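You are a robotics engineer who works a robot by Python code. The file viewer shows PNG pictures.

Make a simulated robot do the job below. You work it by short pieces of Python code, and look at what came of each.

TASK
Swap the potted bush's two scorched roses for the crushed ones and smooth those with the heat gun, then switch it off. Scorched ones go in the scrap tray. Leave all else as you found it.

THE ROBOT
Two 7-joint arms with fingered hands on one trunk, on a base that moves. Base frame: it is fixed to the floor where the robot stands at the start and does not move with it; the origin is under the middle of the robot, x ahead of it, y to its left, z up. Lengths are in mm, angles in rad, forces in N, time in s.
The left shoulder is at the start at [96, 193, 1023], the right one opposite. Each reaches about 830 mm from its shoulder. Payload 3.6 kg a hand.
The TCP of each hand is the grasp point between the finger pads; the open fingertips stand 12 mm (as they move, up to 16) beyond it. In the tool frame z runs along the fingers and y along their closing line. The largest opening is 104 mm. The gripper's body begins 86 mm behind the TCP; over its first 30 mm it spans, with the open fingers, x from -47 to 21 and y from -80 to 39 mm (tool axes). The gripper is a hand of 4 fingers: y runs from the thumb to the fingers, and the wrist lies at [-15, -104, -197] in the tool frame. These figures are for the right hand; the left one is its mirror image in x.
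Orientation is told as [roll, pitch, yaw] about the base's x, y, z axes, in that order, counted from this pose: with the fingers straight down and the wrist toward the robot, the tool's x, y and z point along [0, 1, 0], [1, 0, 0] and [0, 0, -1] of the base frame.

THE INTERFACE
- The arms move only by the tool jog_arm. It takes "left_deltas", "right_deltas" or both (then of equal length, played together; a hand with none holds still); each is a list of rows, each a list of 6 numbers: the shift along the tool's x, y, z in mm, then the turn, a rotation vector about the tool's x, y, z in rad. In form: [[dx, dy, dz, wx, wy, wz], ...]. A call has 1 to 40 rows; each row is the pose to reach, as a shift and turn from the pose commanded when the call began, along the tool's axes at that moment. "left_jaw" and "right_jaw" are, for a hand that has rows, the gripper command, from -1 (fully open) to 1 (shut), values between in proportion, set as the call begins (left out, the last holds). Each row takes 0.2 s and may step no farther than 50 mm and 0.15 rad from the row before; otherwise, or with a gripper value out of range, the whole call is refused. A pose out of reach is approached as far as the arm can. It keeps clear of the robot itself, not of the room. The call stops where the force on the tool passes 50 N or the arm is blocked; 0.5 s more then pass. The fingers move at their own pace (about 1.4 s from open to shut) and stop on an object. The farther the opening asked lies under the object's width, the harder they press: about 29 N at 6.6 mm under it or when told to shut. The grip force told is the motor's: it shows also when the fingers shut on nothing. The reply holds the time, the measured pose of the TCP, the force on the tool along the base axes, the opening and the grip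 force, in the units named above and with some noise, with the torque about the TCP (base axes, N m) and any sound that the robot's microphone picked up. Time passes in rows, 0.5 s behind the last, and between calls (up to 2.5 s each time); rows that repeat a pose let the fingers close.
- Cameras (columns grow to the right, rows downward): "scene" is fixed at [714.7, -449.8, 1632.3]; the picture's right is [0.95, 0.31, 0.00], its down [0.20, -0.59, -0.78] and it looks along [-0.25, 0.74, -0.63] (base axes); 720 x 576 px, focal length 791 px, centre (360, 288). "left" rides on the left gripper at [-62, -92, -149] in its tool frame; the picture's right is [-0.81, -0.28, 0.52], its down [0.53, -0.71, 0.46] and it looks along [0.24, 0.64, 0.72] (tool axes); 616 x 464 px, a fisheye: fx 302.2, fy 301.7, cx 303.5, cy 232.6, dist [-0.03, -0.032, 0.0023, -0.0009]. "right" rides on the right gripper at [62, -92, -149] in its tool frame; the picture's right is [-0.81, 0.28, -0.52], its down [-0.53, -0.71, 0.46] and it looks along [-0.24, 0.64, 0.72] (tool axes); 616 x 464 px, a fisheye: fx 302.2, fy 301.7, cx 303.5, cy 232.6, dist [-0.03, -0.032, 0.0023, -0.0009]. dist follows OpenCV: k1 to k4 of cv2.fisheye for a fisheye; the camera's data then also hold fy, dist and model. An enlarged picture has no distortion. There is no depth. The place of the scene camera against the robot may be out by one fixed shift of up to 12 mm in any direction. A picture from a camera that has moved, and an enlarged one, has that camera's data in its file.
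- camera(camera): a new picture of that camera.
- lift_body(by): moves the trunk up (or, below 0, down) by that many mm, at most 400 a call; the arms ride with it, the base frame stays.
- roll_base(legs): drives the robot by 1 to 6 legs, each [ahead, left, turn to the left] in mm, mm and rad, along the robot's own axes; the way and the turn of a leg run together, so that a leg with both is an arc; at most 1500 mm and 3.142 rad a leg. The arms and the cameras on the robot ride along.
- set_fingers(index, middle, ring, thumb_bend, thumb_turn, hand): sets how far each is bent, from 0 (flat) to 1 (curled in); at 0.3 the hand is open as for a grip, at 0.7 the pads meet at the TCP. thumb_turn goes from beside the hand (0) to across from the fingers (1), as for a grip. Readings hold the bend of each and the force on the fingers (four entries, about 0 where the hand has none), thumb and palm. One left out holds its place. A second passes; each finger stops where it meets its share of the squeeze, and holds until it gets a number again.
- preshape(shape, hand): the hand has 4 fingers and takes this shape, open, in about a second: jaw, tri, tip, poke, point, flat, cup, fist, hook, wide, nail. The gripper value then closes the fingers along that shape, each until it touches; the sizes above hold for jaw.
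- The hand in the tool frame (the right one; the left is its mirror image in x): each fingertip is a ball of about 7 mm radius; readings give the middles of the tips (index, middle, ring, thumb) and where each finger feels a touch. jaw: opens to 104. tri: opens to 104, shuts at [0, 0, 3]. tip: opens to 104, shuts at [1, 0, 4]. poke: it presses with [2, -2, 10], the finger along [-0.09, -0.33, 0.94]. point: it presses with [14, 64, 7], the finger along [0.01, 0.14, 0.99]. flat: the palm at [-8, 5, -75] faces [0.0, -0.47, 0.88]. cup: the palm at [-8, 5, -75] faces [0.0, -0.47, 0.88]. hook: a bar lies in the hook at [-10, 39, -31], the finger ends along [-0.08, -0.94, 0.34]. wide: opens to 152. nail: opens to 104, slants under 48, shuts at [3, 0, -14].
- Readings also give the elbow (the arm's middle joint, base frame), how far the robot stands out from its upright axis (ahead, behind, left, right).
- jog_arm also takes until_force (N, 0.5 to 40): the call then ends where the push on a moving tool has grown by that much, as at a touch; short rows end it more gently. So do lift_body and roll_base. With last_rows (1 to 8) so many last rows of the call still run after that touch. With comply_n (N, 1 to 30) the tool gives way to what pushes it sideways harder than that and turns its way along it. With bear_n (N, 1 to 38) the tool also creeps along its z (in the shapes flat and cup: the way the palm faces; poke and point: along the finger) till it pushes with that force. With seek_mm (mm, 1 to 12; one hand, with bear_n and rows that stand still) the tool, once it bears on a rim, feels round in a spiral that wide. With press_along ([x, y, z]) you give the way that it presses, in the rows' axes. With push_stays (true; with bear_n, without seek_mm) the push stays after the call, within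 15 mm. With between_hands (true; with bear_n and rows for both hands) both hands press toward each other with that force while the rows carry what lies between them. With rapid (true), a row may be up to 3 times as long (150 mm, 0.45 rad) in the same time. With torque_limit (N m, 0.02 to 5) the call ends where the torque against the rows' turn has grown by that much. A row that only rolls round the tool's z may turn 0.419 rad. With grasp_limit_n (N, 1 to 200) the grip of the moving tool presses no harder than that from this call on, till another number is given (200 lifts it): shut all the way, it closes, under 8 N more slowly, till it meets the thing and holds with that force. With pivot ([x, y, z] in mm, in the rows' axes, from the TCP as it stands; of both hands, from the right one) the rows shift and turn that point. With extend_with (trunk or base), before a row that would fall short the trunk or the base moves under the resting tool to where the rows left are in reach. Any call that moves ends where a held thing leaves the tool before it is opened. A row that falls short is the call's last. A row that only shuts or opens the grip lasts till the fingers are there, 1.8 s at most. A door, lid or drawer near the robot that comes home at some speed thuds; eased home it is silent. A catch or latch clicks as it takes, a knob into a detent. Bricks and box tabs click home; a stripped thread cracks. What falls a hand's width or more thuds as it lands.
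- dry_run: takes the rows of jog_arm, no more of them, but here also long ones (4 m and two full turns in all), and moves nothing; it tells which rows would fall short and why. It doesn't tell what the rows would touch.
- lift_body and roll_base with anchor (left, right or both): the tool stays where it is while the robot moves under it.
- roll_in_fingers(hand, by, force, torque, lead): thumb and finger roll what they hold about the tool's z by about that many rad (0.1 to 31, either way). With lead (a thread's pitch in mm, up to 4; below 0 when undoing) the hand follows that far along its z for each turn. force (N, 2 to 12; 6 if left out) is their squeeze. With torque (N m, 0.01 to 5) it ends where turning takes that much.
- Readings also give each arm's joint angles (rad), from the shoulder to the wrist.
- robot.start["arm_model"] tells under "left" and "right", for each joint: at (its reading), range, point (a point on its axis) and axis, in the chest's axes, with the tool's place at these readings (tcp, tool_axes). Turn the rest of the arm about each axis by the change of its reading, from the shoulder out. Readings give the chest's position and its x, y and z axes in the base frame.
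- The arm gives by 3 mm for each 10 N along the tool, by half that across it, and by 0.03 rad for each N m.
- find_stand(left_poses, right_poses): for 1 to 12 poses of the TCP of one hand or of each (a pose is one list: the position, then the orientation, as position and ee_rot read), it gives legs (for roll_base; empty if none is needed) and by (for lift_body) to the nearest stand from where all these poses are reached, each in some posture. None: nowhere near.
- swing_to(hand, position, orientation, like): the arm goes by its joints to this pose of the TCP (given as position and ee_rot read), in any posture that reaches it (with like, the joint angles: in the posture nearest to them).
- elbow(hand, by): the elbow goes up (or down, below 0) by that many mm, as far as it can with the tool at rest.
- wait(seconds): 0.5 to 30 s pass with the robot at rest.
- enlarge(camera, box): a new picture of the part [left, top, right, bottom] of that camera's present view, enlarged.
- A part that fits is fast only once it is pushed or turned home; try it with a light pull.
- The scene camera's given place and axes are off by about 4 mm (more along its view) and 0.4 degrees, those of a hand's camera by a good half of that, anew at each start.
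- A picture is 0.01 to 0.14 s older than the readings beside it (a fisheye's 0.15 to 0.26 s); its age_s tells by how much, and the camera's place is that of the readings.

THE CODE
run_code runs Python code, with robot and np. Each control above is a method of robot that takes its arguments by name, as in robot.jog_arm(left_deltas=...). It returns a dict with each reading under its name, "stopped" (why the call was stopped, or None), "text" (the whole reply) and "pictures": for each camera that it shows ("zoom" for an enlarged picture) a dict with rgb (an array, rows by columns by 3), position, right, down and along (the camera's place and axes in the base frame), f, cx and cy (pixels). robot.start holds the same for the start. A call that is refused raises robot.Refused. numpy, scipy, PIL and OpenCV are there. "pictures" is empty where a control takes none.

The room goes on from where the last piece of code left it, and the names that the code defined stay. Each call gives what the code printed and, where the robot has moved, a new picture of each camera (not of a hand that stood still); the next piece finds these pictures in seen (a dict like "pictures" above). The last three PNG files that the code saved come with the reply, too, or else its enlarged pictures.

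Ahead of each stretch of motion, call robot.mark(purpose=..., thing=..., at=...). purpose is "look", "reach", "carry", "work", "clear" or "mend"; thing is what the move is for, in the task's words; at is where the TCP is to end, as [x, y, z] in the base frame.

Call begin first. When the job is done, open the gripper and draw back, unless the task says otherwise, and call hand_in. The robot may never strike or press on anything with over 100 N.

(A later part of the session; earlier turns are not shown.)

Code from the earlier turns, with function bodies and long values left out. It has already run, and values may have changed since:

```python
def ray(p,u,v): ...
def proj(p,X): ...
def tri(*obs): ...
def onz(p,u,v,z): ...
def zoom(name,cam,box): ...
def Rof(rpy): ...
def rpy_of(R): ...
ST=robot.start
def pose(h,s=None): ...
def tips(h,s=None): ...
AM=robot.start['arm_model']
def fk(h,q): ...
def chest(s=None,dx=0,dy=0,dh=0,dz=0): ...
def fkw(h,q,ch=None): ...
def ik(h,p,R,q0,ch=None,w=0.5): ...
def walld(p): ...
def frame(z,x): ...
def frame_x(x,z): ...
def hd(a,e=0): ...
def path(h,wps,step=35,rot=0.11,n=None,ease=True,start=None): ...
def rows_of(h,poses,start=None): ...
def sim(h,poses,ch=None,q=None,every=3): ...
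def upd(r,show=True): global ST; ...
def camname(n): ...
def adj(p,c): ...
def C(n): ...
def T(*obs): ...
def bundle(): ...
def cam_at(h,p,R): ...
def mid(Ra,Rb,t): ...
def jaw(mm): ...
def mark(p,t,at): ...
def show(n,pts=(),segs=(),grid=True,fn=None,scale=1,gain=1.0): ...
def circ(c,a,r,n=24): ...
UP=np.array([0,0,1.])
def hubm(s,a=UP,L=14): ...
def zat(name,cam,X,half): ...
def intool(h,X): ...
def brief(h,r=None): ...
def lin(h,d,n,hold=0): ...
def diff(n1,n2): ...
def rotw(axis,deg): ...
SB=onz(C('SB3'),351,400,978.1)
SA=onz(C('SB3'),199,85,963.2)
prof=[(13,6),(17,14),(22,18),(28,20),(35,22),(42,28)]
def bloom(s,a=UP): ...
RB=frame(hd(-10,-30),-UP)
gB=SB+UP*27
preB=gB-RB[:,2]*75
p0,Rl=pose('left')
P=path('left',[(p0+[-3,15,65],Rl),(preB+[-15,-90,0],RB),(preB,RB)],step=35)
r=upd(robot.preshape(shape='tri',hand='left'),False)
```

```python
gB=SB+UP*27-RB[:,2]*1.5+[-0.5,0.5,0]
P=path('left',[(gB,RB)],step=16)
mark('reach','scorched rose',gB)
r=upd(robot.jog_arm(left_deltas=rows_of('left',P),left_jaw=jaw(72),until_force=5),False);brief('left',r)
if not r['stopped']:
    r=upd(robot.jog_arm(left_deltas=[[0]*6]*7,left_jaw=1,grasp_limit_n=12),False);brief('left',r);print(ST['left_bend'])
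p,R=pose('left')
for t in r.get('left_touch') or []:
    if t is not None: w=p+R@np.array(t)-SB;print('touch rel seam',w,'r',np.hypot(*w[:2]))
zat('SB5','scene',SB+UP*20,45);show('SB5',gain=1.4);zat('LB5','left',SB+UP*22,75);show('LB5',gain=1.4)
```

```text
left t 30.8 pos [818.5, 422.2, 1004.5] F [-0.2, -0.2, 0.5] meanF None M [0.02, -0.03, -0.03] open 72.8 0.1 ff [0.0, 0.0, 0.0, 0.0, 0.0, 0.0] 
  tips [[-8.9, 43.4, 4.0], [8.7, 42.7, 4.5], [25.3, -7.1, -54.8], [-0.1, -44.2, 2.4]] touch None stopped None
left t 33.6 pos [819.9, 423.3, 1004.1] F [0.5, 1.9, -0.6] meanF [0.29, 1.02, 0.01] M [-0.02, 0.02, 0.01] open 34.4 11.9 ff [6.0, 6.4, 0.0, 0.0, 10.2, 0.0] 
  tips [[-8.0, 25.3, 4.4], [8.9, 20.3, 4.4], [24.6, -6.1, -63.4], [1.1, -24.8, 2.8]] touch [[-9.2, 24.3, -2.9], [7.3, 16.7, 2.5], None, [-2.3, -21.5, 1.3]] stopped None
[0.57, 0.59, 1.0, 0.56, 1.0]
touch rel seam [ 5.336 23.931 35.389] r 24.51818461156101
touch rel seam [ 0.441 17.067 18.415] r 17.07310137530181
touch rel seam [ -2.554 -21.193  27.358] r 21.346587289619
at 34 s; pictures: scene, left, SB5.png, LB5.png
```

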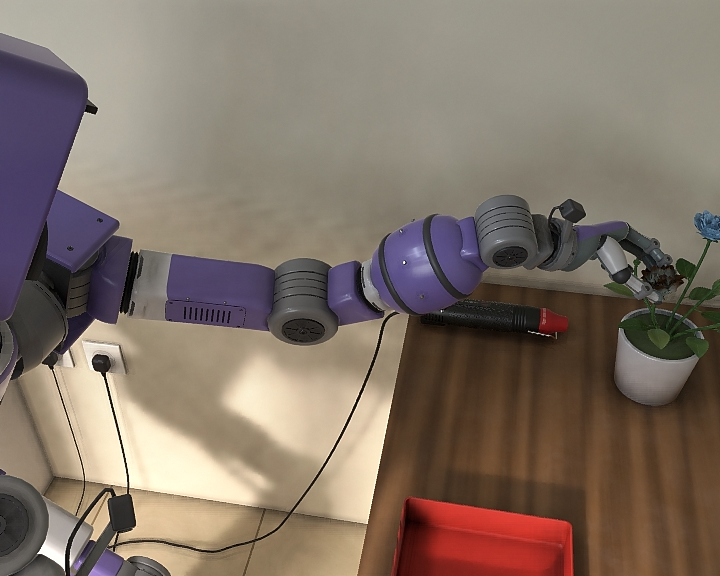

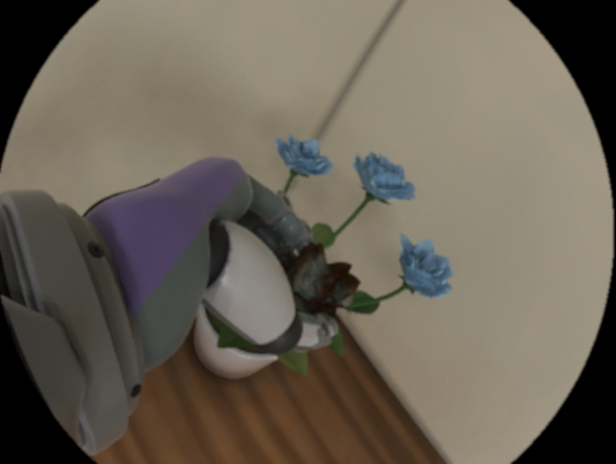

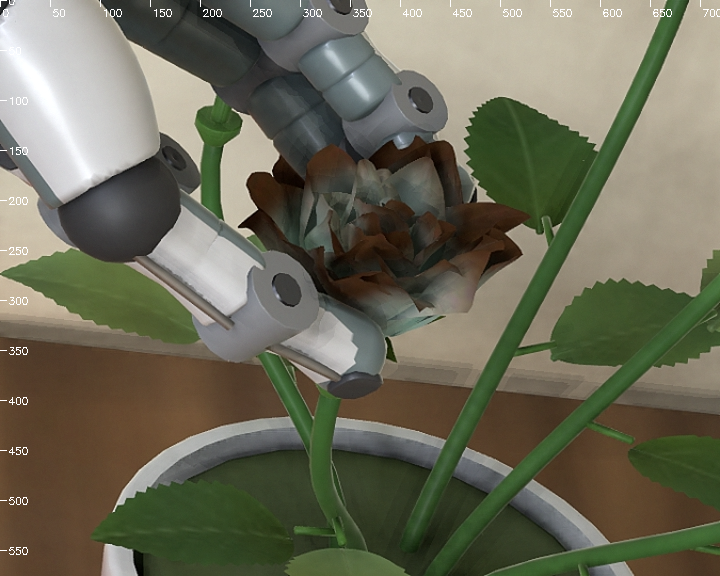

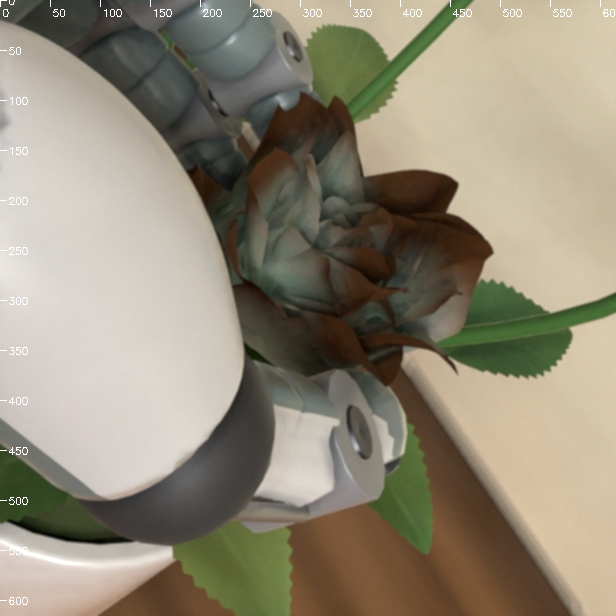

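```python
mark('work','scorched rose',gB+UP*22)
r=upd(robot.jog_arm(left_deltas=lin('left',[0,0,22],10),until_force=14),False);brief('left',r)
zat('SB6','scene',SB+UP*20,45);show('SB6',gain=1.4);zat('LB6','left',SB+UP*44,75);show('LB6',gain=1.4)
```

```text
left t 36.1 pos [817.2, 424.6, 1027.4] F [-0.1, 0.6, 0.1] meanF None M [0.0, 0.04, 0.02] open 12.4 9.3 ff [6.9, 0.4, 0.0, 0.0, 6.7, 0.0] 
  tips [[-9.2, 12.9, 2.9], [8.8, 3.8, 1.0], [26.2, -4.7, -65.6], [-0.1, -11.7, 2.5]] touch [[-10.1, 20.4, -18.4], [2.9, 6.6, -1.0], None, [-5.5, -17.1, -19.5]] stopped None
  >> heard: pop
at 36 s; pictures: scene, left, SB6.png, LB6.png
```

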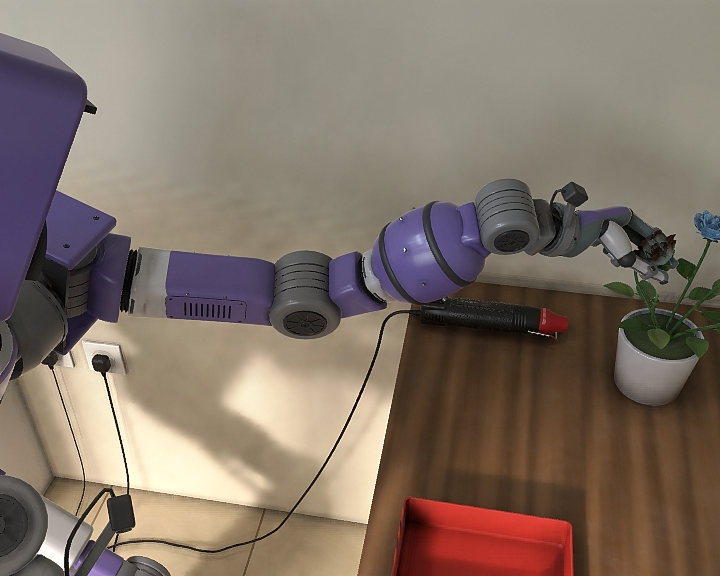

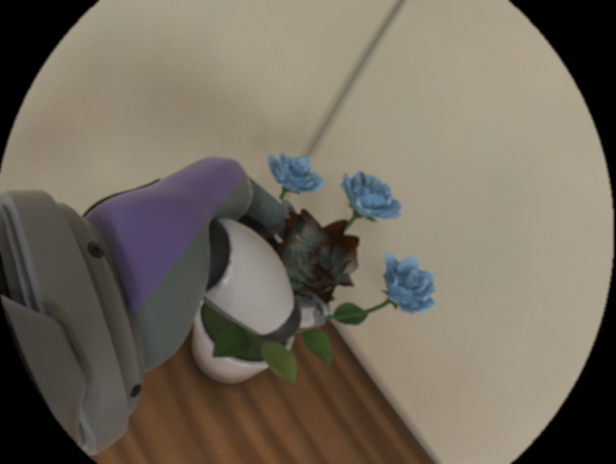

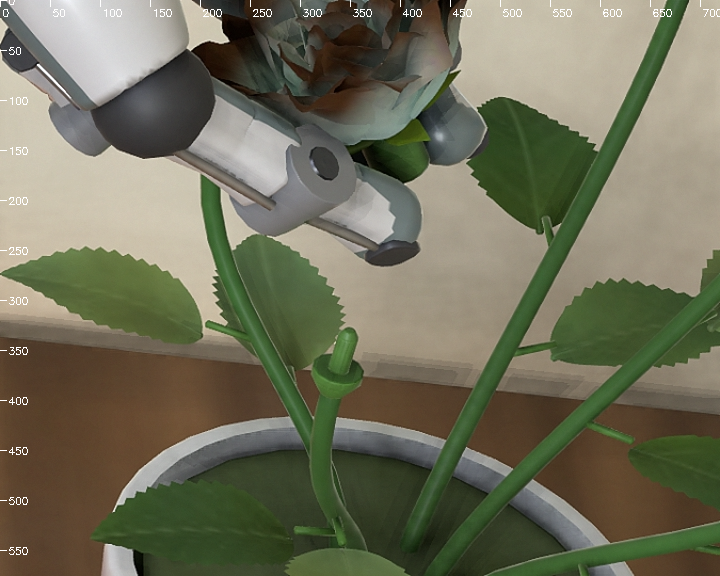

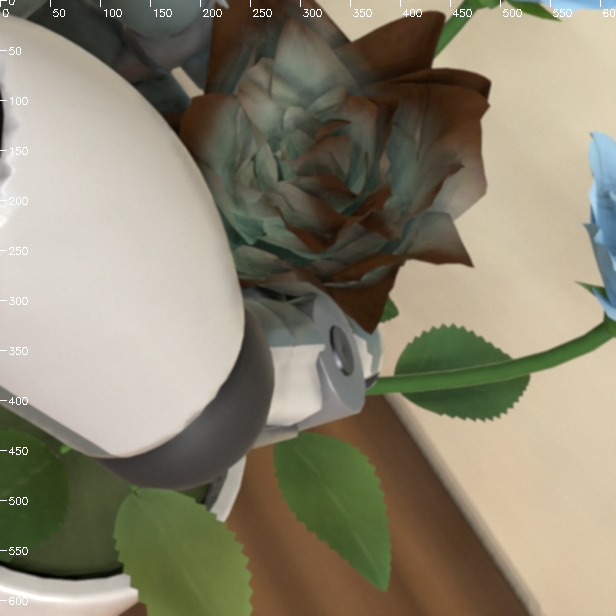

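```python
p0,Rl=pose('left')
Rd=rotw(hd(0,-42),12)@frame(hd(0,-42),-UP)
Rd=frame(hd(0,-42),-UP)
endB=np.array([688,98,822.])
P=path('left',[(p0+[-60,-5,12],Rl),([700,300,1000],mid(Rl,Rd,0.4)),([684,105,900],Rd),(endB,Rd)],step=26,rot=0.08)
sim('left',P);d=robot.dry_run(left_deltas=rows_of('left',P));print(len(P),d['text'])
if 'every row is in reach' in d['text']:
    mark('carry','scorched rose',endB)
    r=upd(robot.jog_arm(left_deltas=rows_of('left',P)),False);brief('left',r);print(ST['left_elbow'],ST['left_joint angles'])
    zat('LB7','left',pose('left')[0],85);show('LB7',gain=1.4)
    zoom('Sb3','scene',[605,235,695,307]);show('Sb3',gain=1.3)
```

```text
0 e0.0 [ 1.85  0.43 -0.14  1.09 -0.05 -1.2   1.59] elb [373. 318. 949.] wr [ 605.  353. 1118.] wall [300. 297.]
3 e0.0 [ 1.73  0.48 -0.1   1.38 -0.02 -1.38  1.58] elb [356. 333. 920.] wr [ 559.  346. 1126.] wall [283. 298.]
6 e0.0 [ 1.64  0.43 -0.14  1.62 -0.1  -1.6   1.65] elb [351. 319. 893.] wr [ 531.  287. 1117.] wall [297. 352.]
9 e0.0 [ 1.59  0.3  -0.28  1.75 -0.26 -1.79  1.75] elb [356. 278. 871.] wr [ 519.  194. 1096.] wall [337. 442.]
12 e0.0 [ 1.59  0.13 -0.46  1.71 -0.44 -1.92  1.88] elb [364. 219. 863.] wr [ 519.   90. 1071.] wall [396. 545.]
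15 e0.0 [ 1.58 -0.01 -0.58  1.58 -0.54 -1.97  2.  ] elb [361. 173. 858.] wr [ 524.   15. 1039.] wall [442. 620.]
18 e0.0 [ 1.52 -0.04 -0.61  1.52 -0.57 -1.93  2.08] elb [349. 163. 841.] wr [528.  -3. 997.] wall [450. 639.]
21 e0.0 [ 1.43 -0.04 -0.64  1.46 -0.58 -1.83  2.18] elb [333. 164. 820.] wr [531.  -6. 943.] wall [447. 643.]
22 every row is in reach
left fingertips at the last pose, as now bent (base frame): [[698.0, 109.0, 827.0], [685.0, 100.0, 815.0], [624.0, 92.0, 848.0], [692.0, 84.0, 821.0]]
left t 41.0 pos [690.4, 97.2, 822.0] F [0.1, -0.3, -1.4] meanF None M [0.0, -0.01, -0.02] open 11.2 12.4 ff [10.0, 0.9, 0.0, 0.1, 9.8, 0.0] 
  tips [[-7.6, 13.0, 3.0], [8.6, 1.8, 1.9], [26.2, -4.7, -65.6], [-1.2, -9.8, 1.3]] touch [[-8.6, 20.5, -18.3], [3.1, 6.2, -1.8], None, [-4.7, -15.8, -19.0]] stopped None
[337.0, 163.6, 821.2] [1.442, -0.033, -0.646, 1.449, -0.567, -1.833, 2.189]
at 41 s; pictures: scene, left, LB7.png, Sb3.png
```

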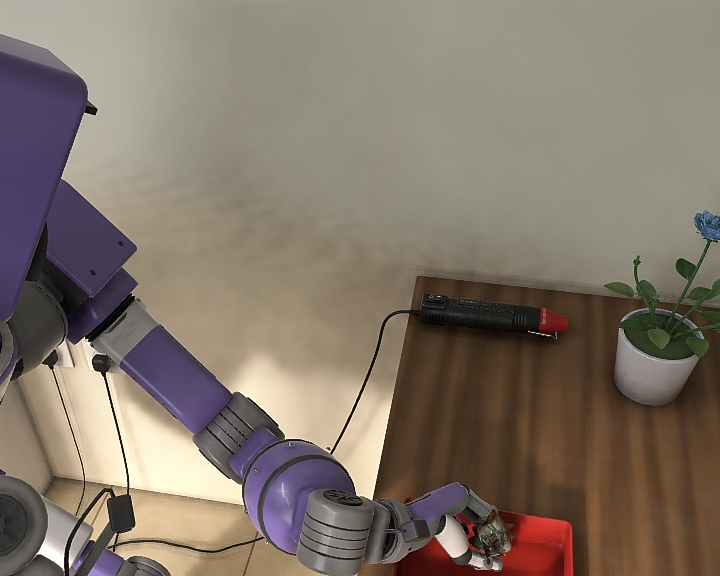

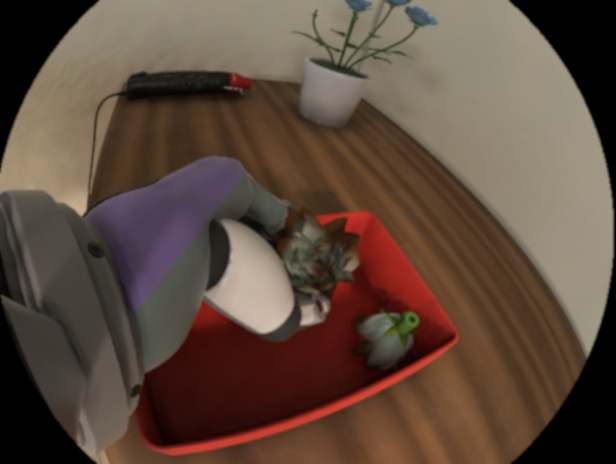

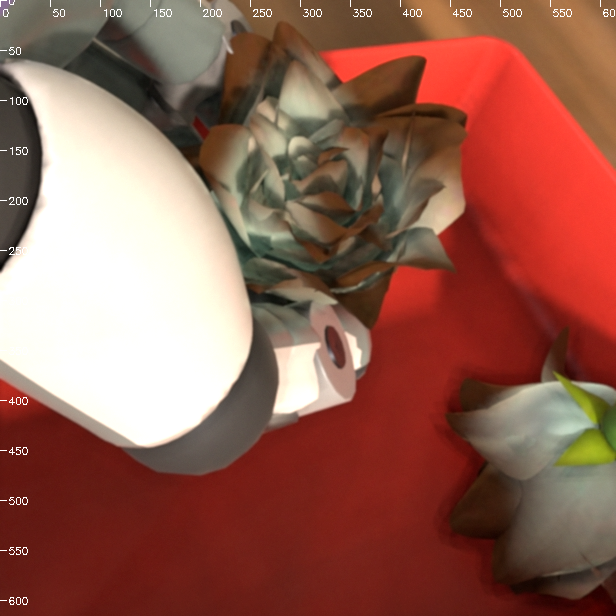

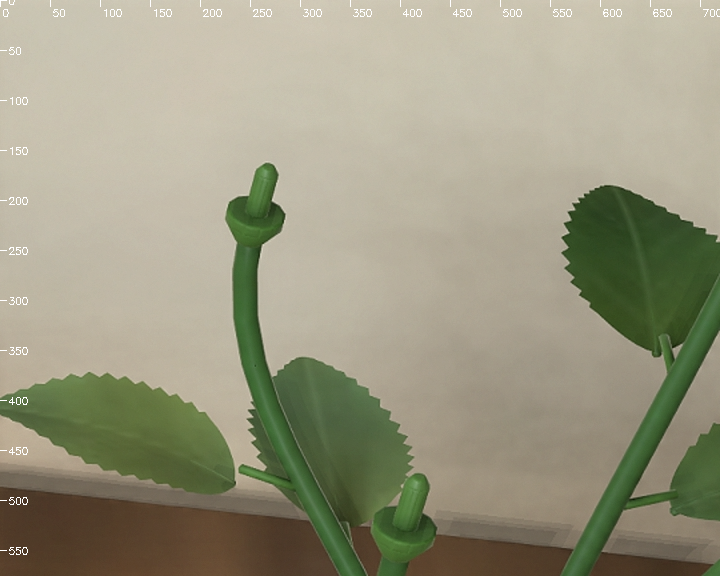

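```python
mark('clear','scorched rose',[670,85,920])
p0,Rl=pose('left')
r=upd(robot.jog_arm(left_deltas=[[0]*6],left_jaw=jaw(62)),False);brief('left',r)
zat('LB8','left',[700,90,800],110);show('LB8',gain=1.2)
for z in (783,): 
    print('upright hub base',onz(C('Rc1'),270,436,z+3),'peg base',onz(C('Rc2'),196,305,z+2),'peg tip ray@796',onz(C('Rc2'),211,277,796))
    print('tray corners',[onz(C('Rcr'),*uv,790) for uv in [(20,210),(460,212),(563,378),(125,445)]])
print('lying mouth',T(('Rc2',232,327),('Ltray',497,276)),'hub top',T(('Rc2',290,326),('Ltray',525,254)),'peg tip',T(('Rc2',211,277),('Ltray',481,277)))
```

```text
left t 42.9 pos [690.4, 97.2, 822.4] F [-0.4, -0.7, -0.2] meanF [0.07, -0.29, 0.05] M [0.01, 0.02, 0.0] open 62.3 0.1 ff [0.1, 0.1, 0.0, 0.0, 0.0, 0.0] 
  tips [[-9.5, 38.3, 4.7], [9.1, 38.9, 3.9], [25.3, -6.8, -55.1], [-0.3, -38.8, 2.8]] touch None stopped None
upright hub base [ 698.869 -313.381  786.   ] peg base [ 737.555 -417.57   785.   ] peg tip ray@796 [ 735.889 -415.384  796.   ]
tray corners [array([ 756.584, -271.643,  790.   ]), array([ 794.889, -452.693,  790.   ]), array([ 701.857, -472.787,  790.   ]), array([ 660.585, -291.714,  790.   ])]
lying mouth (array([ 731.503, -423.021,  787.996]), [1.6, 1.6]) hub top (array([ 727.734, -433.635,  793.601]), [1.1, 1.1]) peg tip (array([ 740.471, -418.737,  791.899]), [0.4, 0.4])
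at 43 s; pictures: scene, left, LB8.png
```

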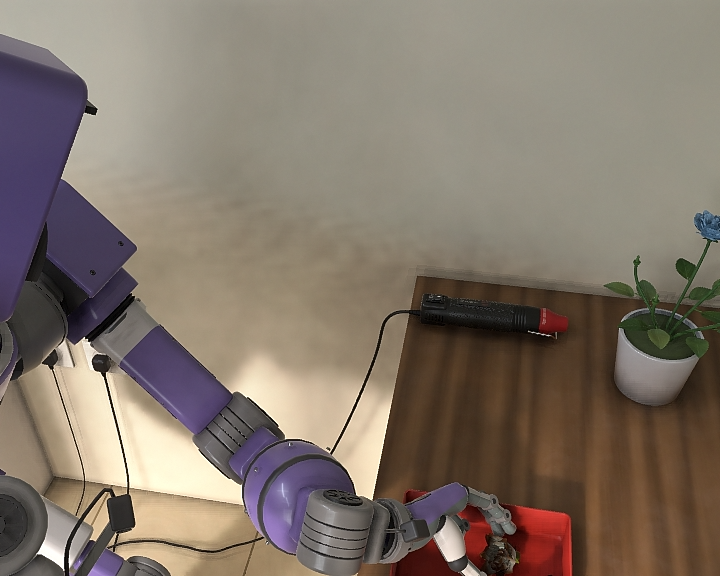

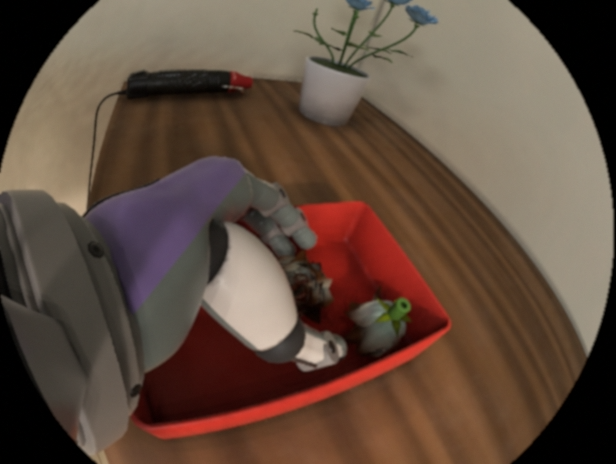

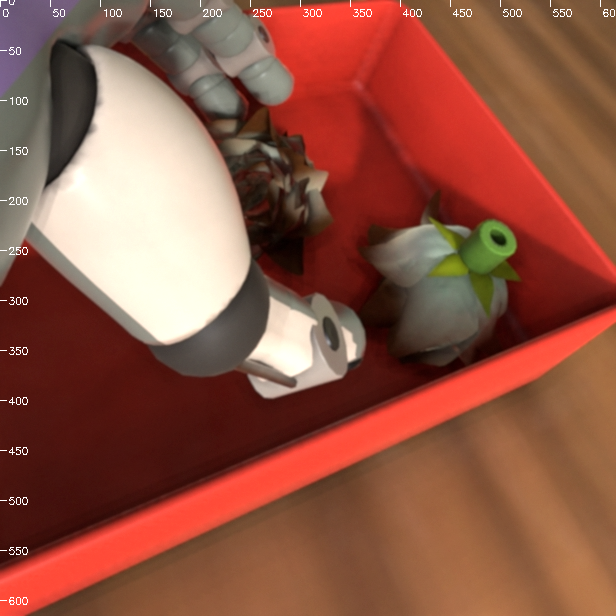

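```python
U=np.array([699,-313,785.])
RU=frame(hd(20,-30),UP)
gU=U+UP*27
preU=gU-RU[:,2]*80+UP*10
p0,Rl=pose('left')
RL=Rof([0,0,np.radians(-20)])
preL=np.array([593,-100,925.])
PL=path('left',[(p0+[-5,-6,75],Rl),([640,20,935],mid(Rl,RL,0.5)),(preL,RL)],step=30,rot=0.10)
PR=path('right',[(preU+[-35,-20,45],mid(pose('right')[1],RU,0.75)),(preU,RU)],n=len(PL))
print(len(PL));sim('left',PL);sim('right',PR+[(gU,RU)])
print(robot.dry_run(left_deltas=rows_of('left',PL),right_deltas=rows_of('right',PR))['text'])
rr=np.array(rows_of('right',PR));print(np.abs(np.diff(rr[:,3:],axis=0)).max())
pr=robot.camera(camera='right')['pictures']['right']
print([onz(pr,*uv,0) for uv in [(425,450),(455,415),(355,335),(197,372),(410,300)]])
zoom('Rfl','right',[380,360,520,464]);show('Rfl')
```

```text
26
0 e0.0 [ 1.48 -0.04 -0.64  1.48 -0.56 -1.88  2.15] elb [343. 163. 830.] wr [533.  -8. 966.] wall [449. 644.]
3 e0.0 [ 1.57 -0.06 -0.62  1.51 -0.55 -1.97  2.06] elb [360. 157. 855.] wr [ 528.  -12. 1019.] wall [458. 648.]
6 e0.0 [ 1.59 -0.   -0.65  1.63 -0.44 -1.96  1.84] elb [363. 174. 857.] wr [ 508.    0. 1038.] wall [441. 633.]
9 e0.0 [ 1.61  0.04 -0.66  1.74 -0.29 -1.95  1.61] elb [368. 188. 863.] wr [ 487.   10. 1058.] wall [428. 620.]
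12 e0.0 [ 1.65  0.07 -0.67  1.8  -0.1  -1.93  1.37] elb [373. 196. 873.] wr [ 474.   16. 1076.] wall [421. 613.]
15 e0.0 [ 1.69  0.07 -0.67  1.79  0.1  -1.9   1.14] elb [380. 195. 886.] wr [ 472.   15. 1092.] wall [422. 614.]
18 e0.0 [ 1.75  0.03 -0.68  1.73  0.26 -1.88  0.94] elb [387. 185. 902.] wr [ 478.    1. 1106.] wall [434. 628.]
21 e0.0 [ 1.8  -0.02 -0.7   1.63  0.39 -1.86  0.77] elb [392. 168. 917.] wr [ 487.  -19. 1116.] wall [451. 649.]
24 e0.0 [ 1.85 -0.07 -0.73  1.53  0.48 -1.84  0.63] elb [394. 151. 931.] wr [ 497.  -42. 1121.] wall [469. 673.]
25 e0.0 [ 1.86 -0.09 -0.73  1.49  0.51 -1.83  0.59] elb [395. 144. 936.] wr [ 500.  -50. 1122.] wall [475. 682.]
0 e0.0 [ 2.65  1.17 -1.55  2.31 -2.07  1.88 -1.54] elb [ 230. -469. 1085.] wr [ 362. -220. 1153.] wall [1060.  832.]
3 e0.0 [ 2.62  1.24 -1.56  2.29 -2.13  1.79 -1.51] elb [ 214. -479. 1073.] wr [ 367. -243. 1143.] wall [1067.  855.]
6 e0.0 [ 2.58  1.31 -1.57  2.27 -2.2   1.68 -1.45] elb [ 198. -486. 1060.] wr [ 374. -267. 1129.] wall [1073.  879.]
9 e0.0 [ 2.52  1.37 -1.59  2.25 -2.28  1.54 -1.34] elb [ 185. -492. 1049.] wr [ 382. -289. 1107.] wall [1077.  902.]
12 e0.0 [ 2.45  1.4  -1.62  2.22 -2.38  1.39 -1.18] elb [ 176. -495. 1039.] wr [ 392. -305. 1078.] wall [1078.  920.]
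15 e0.0 [ 2.37  1.41 -1.66  2.18 -2.5   1.27 -0.97] elb [ 176. -496. 1031.] wr [ 402. -315. 1045.] wall [1079.  931.]
18 e0.0 [ 2.3   1.39 -1.69  2.14 -2.63  1.18 -0.76] elb [ 182. -494. 1025.] wr [ 412. -318. 1013.] wall [1078.  935.]
21 e0.0 [ 2.22  1.35 -1.71  2.11 -2.76  1.14 -0.54] elb [ 195. -490. 1018.] wr [ 421. -313.  983.] wall [1076.  931.]
24 e1.0 [ 2.62  1.23 -2.27  2.08 -2.86  1.09 -0.19] elb [ 220. -479. 1053.] wr [ 429. -303.  957.] wall [1068.  922.]
26 e5.5 [ 2.62  0.79 -2.57  1.77 -2.86  0.97  0.26] elb [ 320. -402. 1090.] wr [ 499. -272.  903.] wall [1006.  902.]
right hand would fall short: row 26 (row 26: joint 5 at its end (1 is at the shoulder); short by 9.0 mm and 0.035 rad; another posture of the arm reaches the last pose; with extend_with the robot looks for a place from which the rows are in reach)
left fingertips at the last pose, as now bent (base frame): [[626.0, -123.0, 921.0], [633.0, -106.0, 921.0], [595.0, -75.0, 980.0], [556.0, -88.0, 922.0]]
right fingertips at the last pose, as now bent (base frame): [[660.0, -388.0, 865.0], [653.0, -392.0, 850.0], [641.0, -396.0, 837.0], [616.0, -280.0, 861.0]]
0.046839975922451926
[array([ -245.801, -1693.945,     0.   ]), array([ -242.061, -2230.083,     0.   ]), array([  667.443, -1569.695,     0.   ]), array([ 658.397, -591.351,    0.   ]), array([  805.986, -2431.634,     0.   ])]
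at 43 s; pictures: scene, Rfl.png
```

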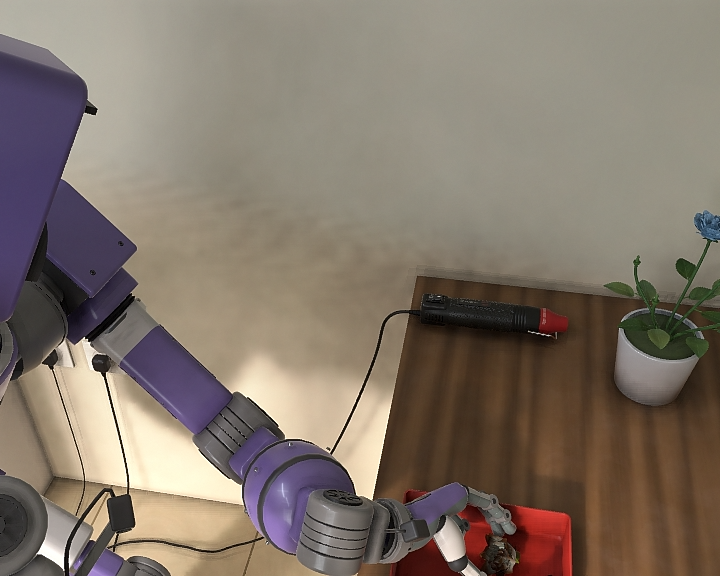

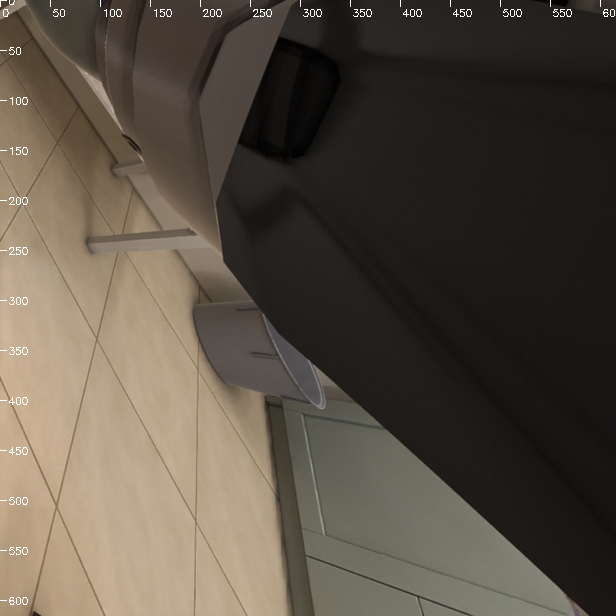

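```python
rng=np.random.default_rng(0)
def sols(h,p,R,ch=None,n=40):
    rg=np.array(AM[h]['range']);out=[]
    for _ in range(n):
        q,e=ik(h,p,R,rng.uniform(rg[:,0],rg[:,1]),ch,w=0.05)
        if e<1: out.append(q)
    return out
def margin(h,q): rg=np.array(AM[h]['range']);return np.minimum(q-rg[:,0],rg[:,1]-q).min()
preU=gU-RU[:,2]*90+UP*20
q0=np.array(ST['right_joint angles'])
ss=sorted(sols('right',preU,RU,n=60),key=lambda q:np.abs(q-q0).max())
for q in ss: print(np.round(q,2),'m%.2f'%margin('right',q),np.round(fkw('right',q)[2][3]))
```

```text
[ 2.66  1.24 -2.29  2.1  -2.86  1.1  -0.17] m0.00 [ 215. -481. 1056.]
[ 2.66  1.24 -2.29  2.1  -2.86  1.1  -0.17] m0.00 [ 215. -481. 1056.]
[ 2.66  1.24 -2.29  2.1  -2.86  1.1  -0.17] m0.00 [ 215. -481. 1056.]
[ 2.66  1.24 -2.29  2.1  -2.86  1.1  -0.17] m0.00 [ 215. -481. 1056.]
[ 2.66  1.24 -2.29  2.1  -2.86  1.1  -0.17] m0.00 [ 215. -481. 1056.]
[ 2.66  1.24 -2.29  2.1  -2.86  1.1  -0.17] m0.00 [ 215. -481. 1056.]
[ 2.66  1.24 -2.3   2.1  -2.86  1.1  -0.17] m0.00 [ 215. -481. 1057.]
[ 2.66  1.24 -2.3   2.1  -2.86  1.1  -0.17] m0.00 [ 215. -481. 1057.]
[ 2.66  1.24 -2.3   2.1  -2.86  1.1  -0.17] m0.00 [ 215. -481. 1057.]
[-0.03  2.57 -0.03  2.11  0.17 -0.91 -2.41] m0.00 [ 282. -363. 1208.]
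[-0.04  2.33  0.14  2.11  0.23 -0.97 -2.72] m0.24 [ 257. -416. 1171.]
[-0.48  1.9   0.85  2.11 -2.86  1.1  -0.17] m0.00 [ 215. -481. 1056.]
[-0.48  1.9   0.85  2.11 -2.86  1.1  -0.17] m0.00 [ 215. -481. 1056.]
[-0.48  1.9   0.85  2.11 -2.86  1.1  -0.17] m0.00 [ 215. -481. 1056.]
[-0.48  1.9   0.85  2.11 -2.86  1.1  -0.17] m0.00 [ 215. -481. 1056.]
[ 1.34 -0.4   0.76  2.11 -0.2  -1.27  0.59] m0.00 [302. -89. 808.]
[ 1.34 -0.4   0.76  2.11 -0.2  -1.27  0.59] m0.00 [302. -89. 808.]
[ 1.34 -0.4   0.76  2.11 -0.2  -1.27  0.59] m0.00 [302. -89. 808.]
[ 1.11 -0.08  0.45  2.11 -0.1  -1.34  1.02] m0.32 [ 262. -180.  755.]
[ 1.11 -0.08  0.44  2.11 -0.1  -1.34  1.02] m0.32 [ 262. -180.  755.]
[ 0.96  0.52  0.06  2.11  0.08 -1.34  1.7 ] m0.41 [ 208. -349.  774.]
[ 0.99  0.28  0.21  2.11  0.01 -1.36  1.43] m0.41 [ 226. -284.  751.]
[ 0.99  0.88 -0.2   2.11  0.17 -1.3   2.09] m0.41 [ 193. -428.  839.]
[ 1.04  1.   -0.32  2.11  0.2  -1.27  2.23] m0.41 [ 191. -450.  870.]
[ 1.13  1.1  -0.47  2.11  0.22 -1.25  2.35] m0.41 [ 191. -465.  899.]
[ 1.24  1.18 -0.63  2.11  0.24 -1.22  2.45] m0.41 [ 193. -474.  923.]
[ 2.87 -0.24  2.57  2.1  -0.13 -0.89 -1.23] m0.00 [ 355. -135. 1189.]
[ 1.51  1.27 -0.97  2.11  0.25 -1.19  2.59] m0.41 [ 196. -483.  959.]
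[ 1.71  1.3  -1.2   2.11  0.26 -1.17  2.66] m0.34 [ 199. -486.  977.]
[ 1.76  1.3  -1.26  2.11  0.26 -1.17  2.68] m0.32 [ 199. -486.  982.]
[-1.15  1.83  1.62  2.11  0.27 -1.15  2.75] m0.00 [ 202. -487.  999.]
[-1.15  1.83  1.62  2.11  0.27 -1.15  2.75] m0.00 [ 202. -487.  999.]
[ 2.15  1.31 -1.71  2.11  0.27 -1.14  2.8 ] m0.21 [ 204. -487. 1011.]
[ 2.24  1.31 -1.81  2.11  0.27 -1.13  2.82] m0.18 [ 206. -486. 1018.]
[-0.89  1.83  1.32  2.11  0.27 -1.13  2.83] m0.18 [ 206. -486. 1019.]
[ 2.37  1.3  -1.95  2.11  0.27 -1.12  2.86] m0.14 [ 208. -486. 1028.]
[-0.44  1.91  0.79  2.11  0.27 -1.09  3.  ] m0.00 [ 216. -480. 1062.]
at 43 s; pictures: none, as the robot has not moved
```

```python
qU,e=ik('right',preU,RU,np.array([1.0,0.75,-0.1,2.11,0.13,-1.32,1.93]),w=0.05);print(qU,e)
for t in np.linspace(0,1,11):
    p,R,pts=fkw('right',q0+(qU-q0)*t);print(round(t,1),np.round(p),'z',np.round(R[:,2],2),'wr',np.round(pts[5]),'el',np.round(pts[3]))
sim('right',path('right',[(gU,RU),(gU+UP*30,RU),([560,-420,980],RU)],start=(preU,RU)),q=qU)
```

```text
[ 0.959  0.744 -0.088  2.105  0.139 -1.319  1.945] 8.144225670576334e-07
0.0 [ 491. -290.  989.] z [ 0.2  -0.15 -0.97] wr [ 362. -212. 1155.] el [ 237. -465. 1089.]
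0.1 [ 499. -178.  963.] z [ 0.17  0.39 -0.91] wr [ 373. -204. 1146.] el [ 255. -458. 1071.]
0.2 [481. -75. 977.] z [ 0.06  0.83 -0.56] wr [ 383. -199. 1135.] el [ 271. -452. 1049.]
0.3 [ 462.   -7. 1030.] z [ 0.05  1.   -0.03] wr [ 393. -198. 1124.] el [ 282. -446. 1023.]
0.4 [ 464.   15. 1100.] z [0.22 0.87 0.43] wr [ 403. -200. 1110.] el [ 288. -439.  993.]
0.5 [ 493.   -8. 1158.] z [0.53 0.57 0.62] wr [ 412. -207. 1094.] el [ 289. -433.  961.]
0.6 [ 543.  -64. 1182.] z [0.83 0.28 0.48] wr [ 420. -217. 1075.] el [ 284. -426.  928.]
0.7 [ 598. -138. 1160.] z [0.98 0.14 0.15] wr [ 427. -233. 1052.] el [ 271. -420.  895.]
0.8 [ 640. -215. 1094.] z [ 0.97  0.15 -0.18] wr [ 430. -252. 1026.] el [ 253. -414.  864.]
0.9 [ 653. -285.  994.] z [ 0.89  0.24 -0.39] wr [ 429. -276.  996.] el [ 228. -408.  835.]
1.0 [ 626. -340.  877.] z [ 0.81  0.3  -0.5 ] wr [ 422. -303.  963.] el [ 197. -402.  811.]
0 e0.0 [ 0.98  0.68 -0.16  1.99  0.05 -1.23  1.96] elb [ 206. -384.  799.] wr [ 448. -293.  930.] wall [973. 915.]
3 e0.0 [ 1.09  0.57 -0.26  1.77 -0.05 -1.11  1.97] elb [ 238. -353.  792.] wr [ 496. -276.  898.] wall [946. 905.]
6 e0.0 [ 1.2   0.65 -0.19  1.92  0.13 -1.35  1.87] elb [ 255. -378.  824.] wr [ 475. -292.  992.] wall [973. 918.]
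9 e0.0 [ 1.09  0.83  0.08  2.12  0.38 -1.47  1.8 ] elb [ 213. -425.  846.] wr [ 404. -346. 1049.] wall [1014.  962.]
11 e0.0 [ 0.93  0.88  0.36  2.2   0.53 -1.49  1.71] elb [ 177. -439.  845.] wr [ 357. -383. 1066.] wall [1023.  992.]
at 43 s; pictures: none, as the robot has not moved
```

```python
for hdg in (35,45,55):
    RU=frame(hd(hdg,-32),UP);preU=gU-RU[:,2]*85+UP*20
    PR=path('right',[(preU+[-25,-15,45],mid(pose('right')[1],RU,0.75)),(preU,RU)],n=20)
    ext=path('right',[(gU,RU),(gU+UP*30,RU),([600,-420,980],RU)],start=PR[-1])
    print(hdg,robot.dry_run(right_deltas=rows_of('right',PR+ext))['text'].split('\n')[0])
    sim('right',PR+ext,every=4)
```

```text
35 every row is in reach
0 e0.0 [ 2.65  1.18 -1.55  2.3  -2.08  1.86 -1.55] elb [ 228. -470. 1084.] wr [ 365. -225. 1154.] wall [1061.  836.]
4 e0.0 [ 2.59  1.3  -1.56  2.21 -2.15  1.64 -1.56] elb [ 201. -485. 1064.] wr [ 385. -275. 1141.] wall [1072.  889.]
8 e0.0 [ 2.5   1.39 -1.58  2.1  -2.21  1.33 -1.46] elb [ 178. -494. 1045.] wr [ 407. -328. 1109.] wall [1078.  944.]
12 e0.0 [ 2.38  1.43 -1.64  2.01 -2.32  1.01 -1.24] elb [ 168. -497. 1032.] wr [ 424. -364. 1057.] wall [1080.  982.]
16 e0.0 [ 2.26  1.42 -1.68  1.97 -2.51  0.79 -0.92] elb [ 172. -497. 1022.] wr [ 433. -373. 1005.] wall [1079.  992.]
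20 e0.0 [ 2.08  1.3  -1.69  1.87 -2.84  0.69 -0.54] elb [ 208. -485. 1003.] wr [ 458. -354.  936.] wall [1073.  977.]
24 e0.0 [ 1.73  1.14 -1.18  1.77 -2.73  0.8  -0.81] elb [ 239. -465.  959.] wr [ 495. -329.  949.] wall [1057.  957.]
28 e0.0 [ 1.88  1.43 -1.11  1.91 -2.34  0.81 -1.07] elb [ 167. -498. 1011.] wr [ 435. -394. 1049.] wall [1080. 1013.]
30 e0.0 [ 1.89  1.59 -1.09  1.94 -2.16  0.74 -1.21] elb [ 119. -505. 1028.] wr [ 397. -435. 1072.] wall [1080. 1049.]
45 every row is in reach
0 e0.0 [ 2.65  1.19 -1.55  2.29 -2.07  1.86 -1.56] elb [ 227. -471. 1083.] wr [ 365. -226. 1154.] wall [1061.  838.]
4 e0.0 [ 2.59  1.31 -1.55  2.18 -2.13  1.6  -1.61] elb [ 197. -487. 1062.] wr [ 389. -286. 1144.] wall [1073.  900.]
8 e0.0 [ 2.5   1.41 -1.58  2.04 -2.14  1.24 -1.59] elb [ 173. -496. 1044.] wr [ 414. -350. 1112.] wall [1078.  967.]
12 e0.0 [ 2.38  1.44 -1.63  1.9  -2.14  0.87 -1.48] elb [ 165. -498. 1031.] wr [ 435. -397. 1060.] wall [1080. 1016.]
16 e0.0 [ 2.27  1.43 -1.68  1.83 -2.23  0.57 -1.27] elb [ 169. -497. 1022.] wr [ 446. -414. 1006.] wall [1080. 1034.]
20 e0.0 [ 2.04  1.32 -1.63  1.74 -2.62  0.41 -0.84] elb [ 202. -487. 1001.] wr [ 469. -396.  936.] wall [1074. 1019.]
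24 e0.0 [ 2.07  1.2  -1.62  1.68 -2.59  0.49 -0.86] elb [ 237. -472. 1000.] wr [ 500. -364.  949.] wall [1064.  992.]
28 e0.0 [ 2.31  1.46 -1.59  1.81 -2.03  0.58 -1.39] elb [ 160. -499. 1027.] wr [ 440. -429. 1049.] wall [1080. 1049.]
30 e0.0 [ 2.36  1.59 -1.55  1.82 -1.8   0.62 -1.64] elb [ 119. -505. 1025.] wr [ 402. -470. 1072.] wall [1080. 1084.]
55 every row is in reach
0 e0.0 [ 2.65  1.19 -1.55  2.29 -2.07  1.85 -1.57] elb [ 227. -471. 1083.] wr [ 366. -228. 1155.] wall [1061.  840.]
4 e0.0 [ 2.59  1.32 -1.55  2.15 -2.1   1.56 -1.67] elb [ 195. -488. 1061.] wr [ 393. -295. 1146.] wall [1073.  910.]
8 e0.0 [ 2.5   1.41 -1.58  1.96 -2.05  1.17 -1.73] elb [ 173. -496. 1043.] wr [ 424. -370. 1115.] wall [1078.  988.]
12 e0.0 [ 2.38  1.42 -1.62  1.77 -1.91  0.77 -1.78] elb [ 171. -497. 1032.] wr [ 450. -427. 1063.] wall [1079. 1048.]
16 e0.0 [ 2.26  1.4  -1.67  1.65 -1.73  0.46 -1.85] elb [ 179. -495. 1023.] wr [ 465. -452. 1008.] wall [1079. 1075.]
20 e0.0 [ 2.08  1.29 -1.67  1.57 -1.82  0.21 -1.7 ] elb [ 209. -484. 1003.] wr [ 487. -434.  936.] wall [1072. 1060.]
24 e0.0 [ 1.99  1.19 -1.5   1.56 -2.04  0.32 -1.51] elb [ 236. -472.  992.] wr [ 512. -397.  949.] wall [1063. 1027.]
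28 e0.0 [ 2.15  1.44 -1.41  1.67 -1.56  0.53 -1.95] elb [ 166. -498. 1022.] wr [ 452. -463. 1049.] wall [1080. 1084.]
30 e0.0 [ 2.18  1.56 -1.38  1.67 -1.35  0.61 -2.15] elb [ 128. -504. 1026.] wr [ 414. -504. 1072.] wall [1081. 1119.]
at 43 s; pictures: scene
```

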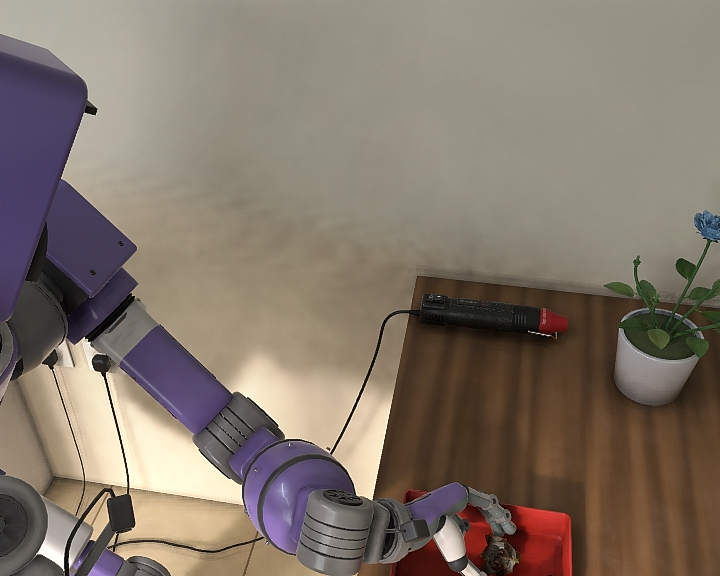

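```python
def stand(x,y,hdeg):
    b=ST['robot x, y, heading'];return chest(dx=x-b[0],dy=y-b[1],dh=np.radians(hdeg)-b[2])
def chk(h,p,R,q0,ch,name=''):
    q,e=ik(h,p,R,np.array(q0,float),ch,w=0.3);pts=fkw(h,q,ch)[2]
    print('  ',name,h,'e%.1f'%e,'m%.2f'%margin(h,q),np.round(q,2),'el',np.round(pts[3]),'wr',np.round(pts[5]),'wall',np.round(walld(pts[[3,5]])));return q
qR0=[2.4,1.0,-1.55,1.7,-2.1,1.2,-1.5];qL0=[1.5,0.2,-0.2,1.5,-0.3,-1.4,1.9]
RU=frame(hd(45,-60),UP);chk('right',U+UP*33,RU,qR0,chest(),'pick')
G=np.array([600,535,803.])
for st in [(200,120,15),(220,100,15),(230,80,20),(200,150,20)]:
    ch=stand(*st);print(st)
    for hdg in (55,70): chk('right',SB+UP*45,frame(hd(hdg,-60),UP),qR0,ch,'insB%d'%hdg)
    chk('left',SA+UP*40,frame(hd(-32,-26),-UP),qL0,ch,'insA')
    chk('left',[640,520,1000],frame(hd(-20,-26),-UP),qL0,ch,'view')
    chk('left',G,Rof([0,0,np.radians(98)]),qL0,ch,'gun')
    chk('right',G,Rof([0,0,np.radians(98)]),qR0,ch,'gun')
```

```text
pick right e0.0 m0.61 [ 2.16  1.01 -1.63  1.56 -2.25  0.93 -1.38] el [ 286. -442. 1010.] wr [ 546. -318.  981.] wall [1041.  953.]
(200, 120, 15)
   insB55 right e0.0 m0.21 [ 2.56 -0.19 -1.53  0.9  -2.08  1.59 -1.05] el [ 593.  120. 1125.] wr [ 671.  391. 1186.] wall [526. 268.]
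   insB70 right e0.0 m0.35 [ 2.54 -0.05 -1.51  1.07 -2.04  1.44 -1.22] el [ 615.   80. 1123.] wr [ 685.  354. 1186.] wall [568. 307.]
   insA left e0.0 m0.60 [ 1.41  0.44  0.    1.89  0.51 -1.41  1.36] el [420. 517. 838.] wr [ 584.  534. 1076.] wall [110. 115.]
   view left e0.0 m0.02 [ 1.15  0.46  0.27  2.5   0.45 -1.82  1.51] el [360. 514. 794.] wr [ 431.  485. 1073.] wall [104. 143.]
   gun left e0.0 m0.00 [ 1.23 -0.27  0.2   2.02 -1.15 -2.01  0.57] el [449. 307. 786.] wr [ 600.  429. 1000.] wall [321. 220.]
   gun right e26.4 m0.00 [ 2.3  -0.22 -1.76  1.23 -1.57  0.72 -3.  ] el [ 606.  131. 1041.] wr [599. 417. 996.] wall [516. 232.]
(220, 100, 15)
   insB55 right e0.0 m0.14 [ 2.57 -0.26 -1.53  0.86 -2.07  1.61 -1.03] el [ 601.  118. 1125.] wr [ 671.  391. 1186.] wall [529. 268.]
   insB70 right e0.0 m0.29 [ 2.55 -0.11 -1.5   1.05 -2.04  1.46 -1.18] el [ 626.   77. 1125.] wr [ 685.  354. 1186.] wall [573. 307.]
   insA left e0.0 m0.58 [ 1.37  0.47  0.08  1.92  0.57 -1.43  1.32] el [427. 505. 835.] wr [ 584.  534. 1076.] wall [122. 115.]
   view left e0.0 m0.01 [ 1.12  0.46  0.4   2.5   0.54 -1.83  1.45] el [371. 495. 790.] wr [ 431.  485. 1073.] wall [124. 143.]
   gun left e0.0 m0.00 [ 1.21 -0.23  0.25  2.07 -1.11 -2.01  0.51] el [463. 300. 780.] wr [ 600.  429. 1000.] wall [330. 220.]
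   gun right e24.4 m0.00 [ 2.28 -0.3  -1.75  1.17 -1.57  0.74 -3.  ] el [ 612.  131. 1037.] wr [602. 417. 996.] wall [518. 233.]
(230, 80, 20)
   insB55 right e0.0 m0.21 [ 2.57 -0.19 -1.54  0.92 -2.08  1.66 -0.97] el [ 622.  113. 1127.] wr [ 671.  391. 1186.] wall [537. 268.]
   insB70 right e0.0 m0.36 [ 2.55 -0.04 -1.51  1.11 -2.06  1.51 -1.12] el [ 647.   73. 1126.] wr [ 685.  354. 1186.] wall [580. 307.]
   insA left e0.0 m0.61 [ 1.43  0.42  0.01  1.85  0.59 -1.39  1.28] el [420. 492. 841.] wr [ 584.  534. 1076.] wall [134. 115.]
   view left e0.0 m0.08 [ 1.15  0.47  0.32  2.43  0.57 -1.76  1.45] el [352. 489. 795.] wr [ 431.  485. 1073.] wall [127. 143.]
   gun left e0.0 m0.00 [ 1.23 -0.23  0.19  2.02 -1.06 -2.01  0.53] el [458. 301. 783.] wr [ 600.  429. 1000.] wall [329. 220.]
   gun right e18.2 m0.00 [ 2.27 -0.25 -1.74  1.15 -1.57  0.76 -3.  ] el [ 628.  134. 1034.] wr [609. 421. 997.] wall [517. 231.]
(200, 150, 20)
   insB55 right e0.0 m0.33 [ 2.56  0.07 -1.54  1.22 -2.07  1.67 -0.94] el [ 631.  111. 1129.] wr [ 671.  391. 1186.] wall [540. 268.]
   insB70 right e0.0 m0.42 [ 2.54  0.2  -1.51  1.34 -2.05  1.5  -1.14] el [ 644.   74. 1124.] wr [ 685.  354. 1186.] wall [578. 307.]
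   insA left e0.0 m0.60 [ 1.46  0.32 -0.15  1.89  0.43 -1.41  1.42] el [416. 537. 841.] wr [ 584.  534. 1076.] wall [ 89. 115.]
   view left e0.0 m0.01 [ 1.23  0.41  0.01  2.51  0.35 -1.83  1.62] el [356. 546. 800.] wr [ 431.  485. 1073.] wall [ 72. 143.]
   gun left e0.0 m0.00 [ 1.2  -0.39  0.07  1.97 -1.21 -2.01  0.64] el [433. 316. 792.] wr [ 600.  429. 1000.] wall [310. 220.]
   gun right e12.8 m0.00 [ 2.3  -0.01 -1.75  1.41 -1.57  0.75 -3.  ] el [ 638.  142. 1043.] wr [614. 427. 999.] wall [510. 225.]
at 43 s; pictures: none, as the robot has not moved
```

```python
RU=frame(hd(45,-60),UP)
gU=U+UP*38+RU[:,2]*6
preU=gU-RU[:,2]*85
p0,Rl=pose('left')
PL=path('left',[(p0+[-5,-5,75],Rl),([640,20,935],mid(Rl,RL,0.5)),(preL,RL)],step=32,rot=0.115)
PR=path('right',[(preU+[-30,-5,50],mid(pose('right')[1],RU,0.75)),(preU,RU)],n=len(PL))
d=robot.dry_run(left_deltas=rows_of('left',PL),right_deltas=rows_of('right',PR));print(len(PL),d['text'])
assert 'every row is in reach' in d['text']
mark('reach','crushed rose',gU)
r=upd(robot.jog_arm(left_deltas=rows_of('left',PL),right_deltas=rows_of('right',PR)),False);brief('left',r)
r=upd(robot.preshape(shape='tri',hand='right'),False);brief('right',r);print(ST['right_joint angles'],ST['right_elbow'],ST['left_joint angles'],ST['left_elbow'])
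zat('RU1','right',U+UP*22,52);show('RU1',segs=bloom(U)+hubm(U),gain=1.3)
zat('LU1','left',U+UP*22,26);show('LU1',segs=bloom(U)+hubm(U),gain=1.3)
```

```text
23 every row is in reach
left fingertips at the last pose, as now bent (base frame): [[626.0, -123.0, 921.0], [633.0, -106.0, 921.0], [595.0, -75.0, 980.0], [556.0, -88.0, 922.0]]
right fingertips at the last pose, as now bent (base frame): [[717.0, -376.0, 891.0], [708.0, -387.0, 882.0], [696.0, -399.0, 877.0], [631.0, -298.0, 889.0]]
left t 48.1 pos [592.5, -101.6, 924.5] F [0.2, 0.0, 0.1] meanF None M [0.01, 0.02, 0.01] open 61.6 0.0 ff [0.0, 0.1, 0.1, 0.0, 0.0, 0.0] 
  tips [[-9.5, 38.3, 4.7], [8.7, 38.3, 3.5], [25.3, -6.8, -55.1], [-0.3, -38.8, 2.8]] touch None stopped None
right t 49.0 pos [670.3, -338.8, 890.8] F [0.2, -0.2, -0.5] meanF None M [-0.01, 0.02, -0.02] open 101.8 0.1 ff [0.0, 0.0, 0.1, 0.0, 0.0, 0.1] 
  tips [[7.9, 58.0, 3.2], [-8.8, 59.4, 4.4], [-25.3, -6.5, -52.1], [-0.4, -60.0, 1.5]] touch None stopped None
[2.328, 1.133, -1.62, 1.651, -2.1, 1.035, -1.513] [256.8, -462.2, 1040.0] [2.087, 0.082, -1.073, 1.487, 0.853, -1.634, 0.838] [408.1, 191.1, 993.8]
at 49 s; pictures: scene, right, left, RU1.png, LU1.png
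```

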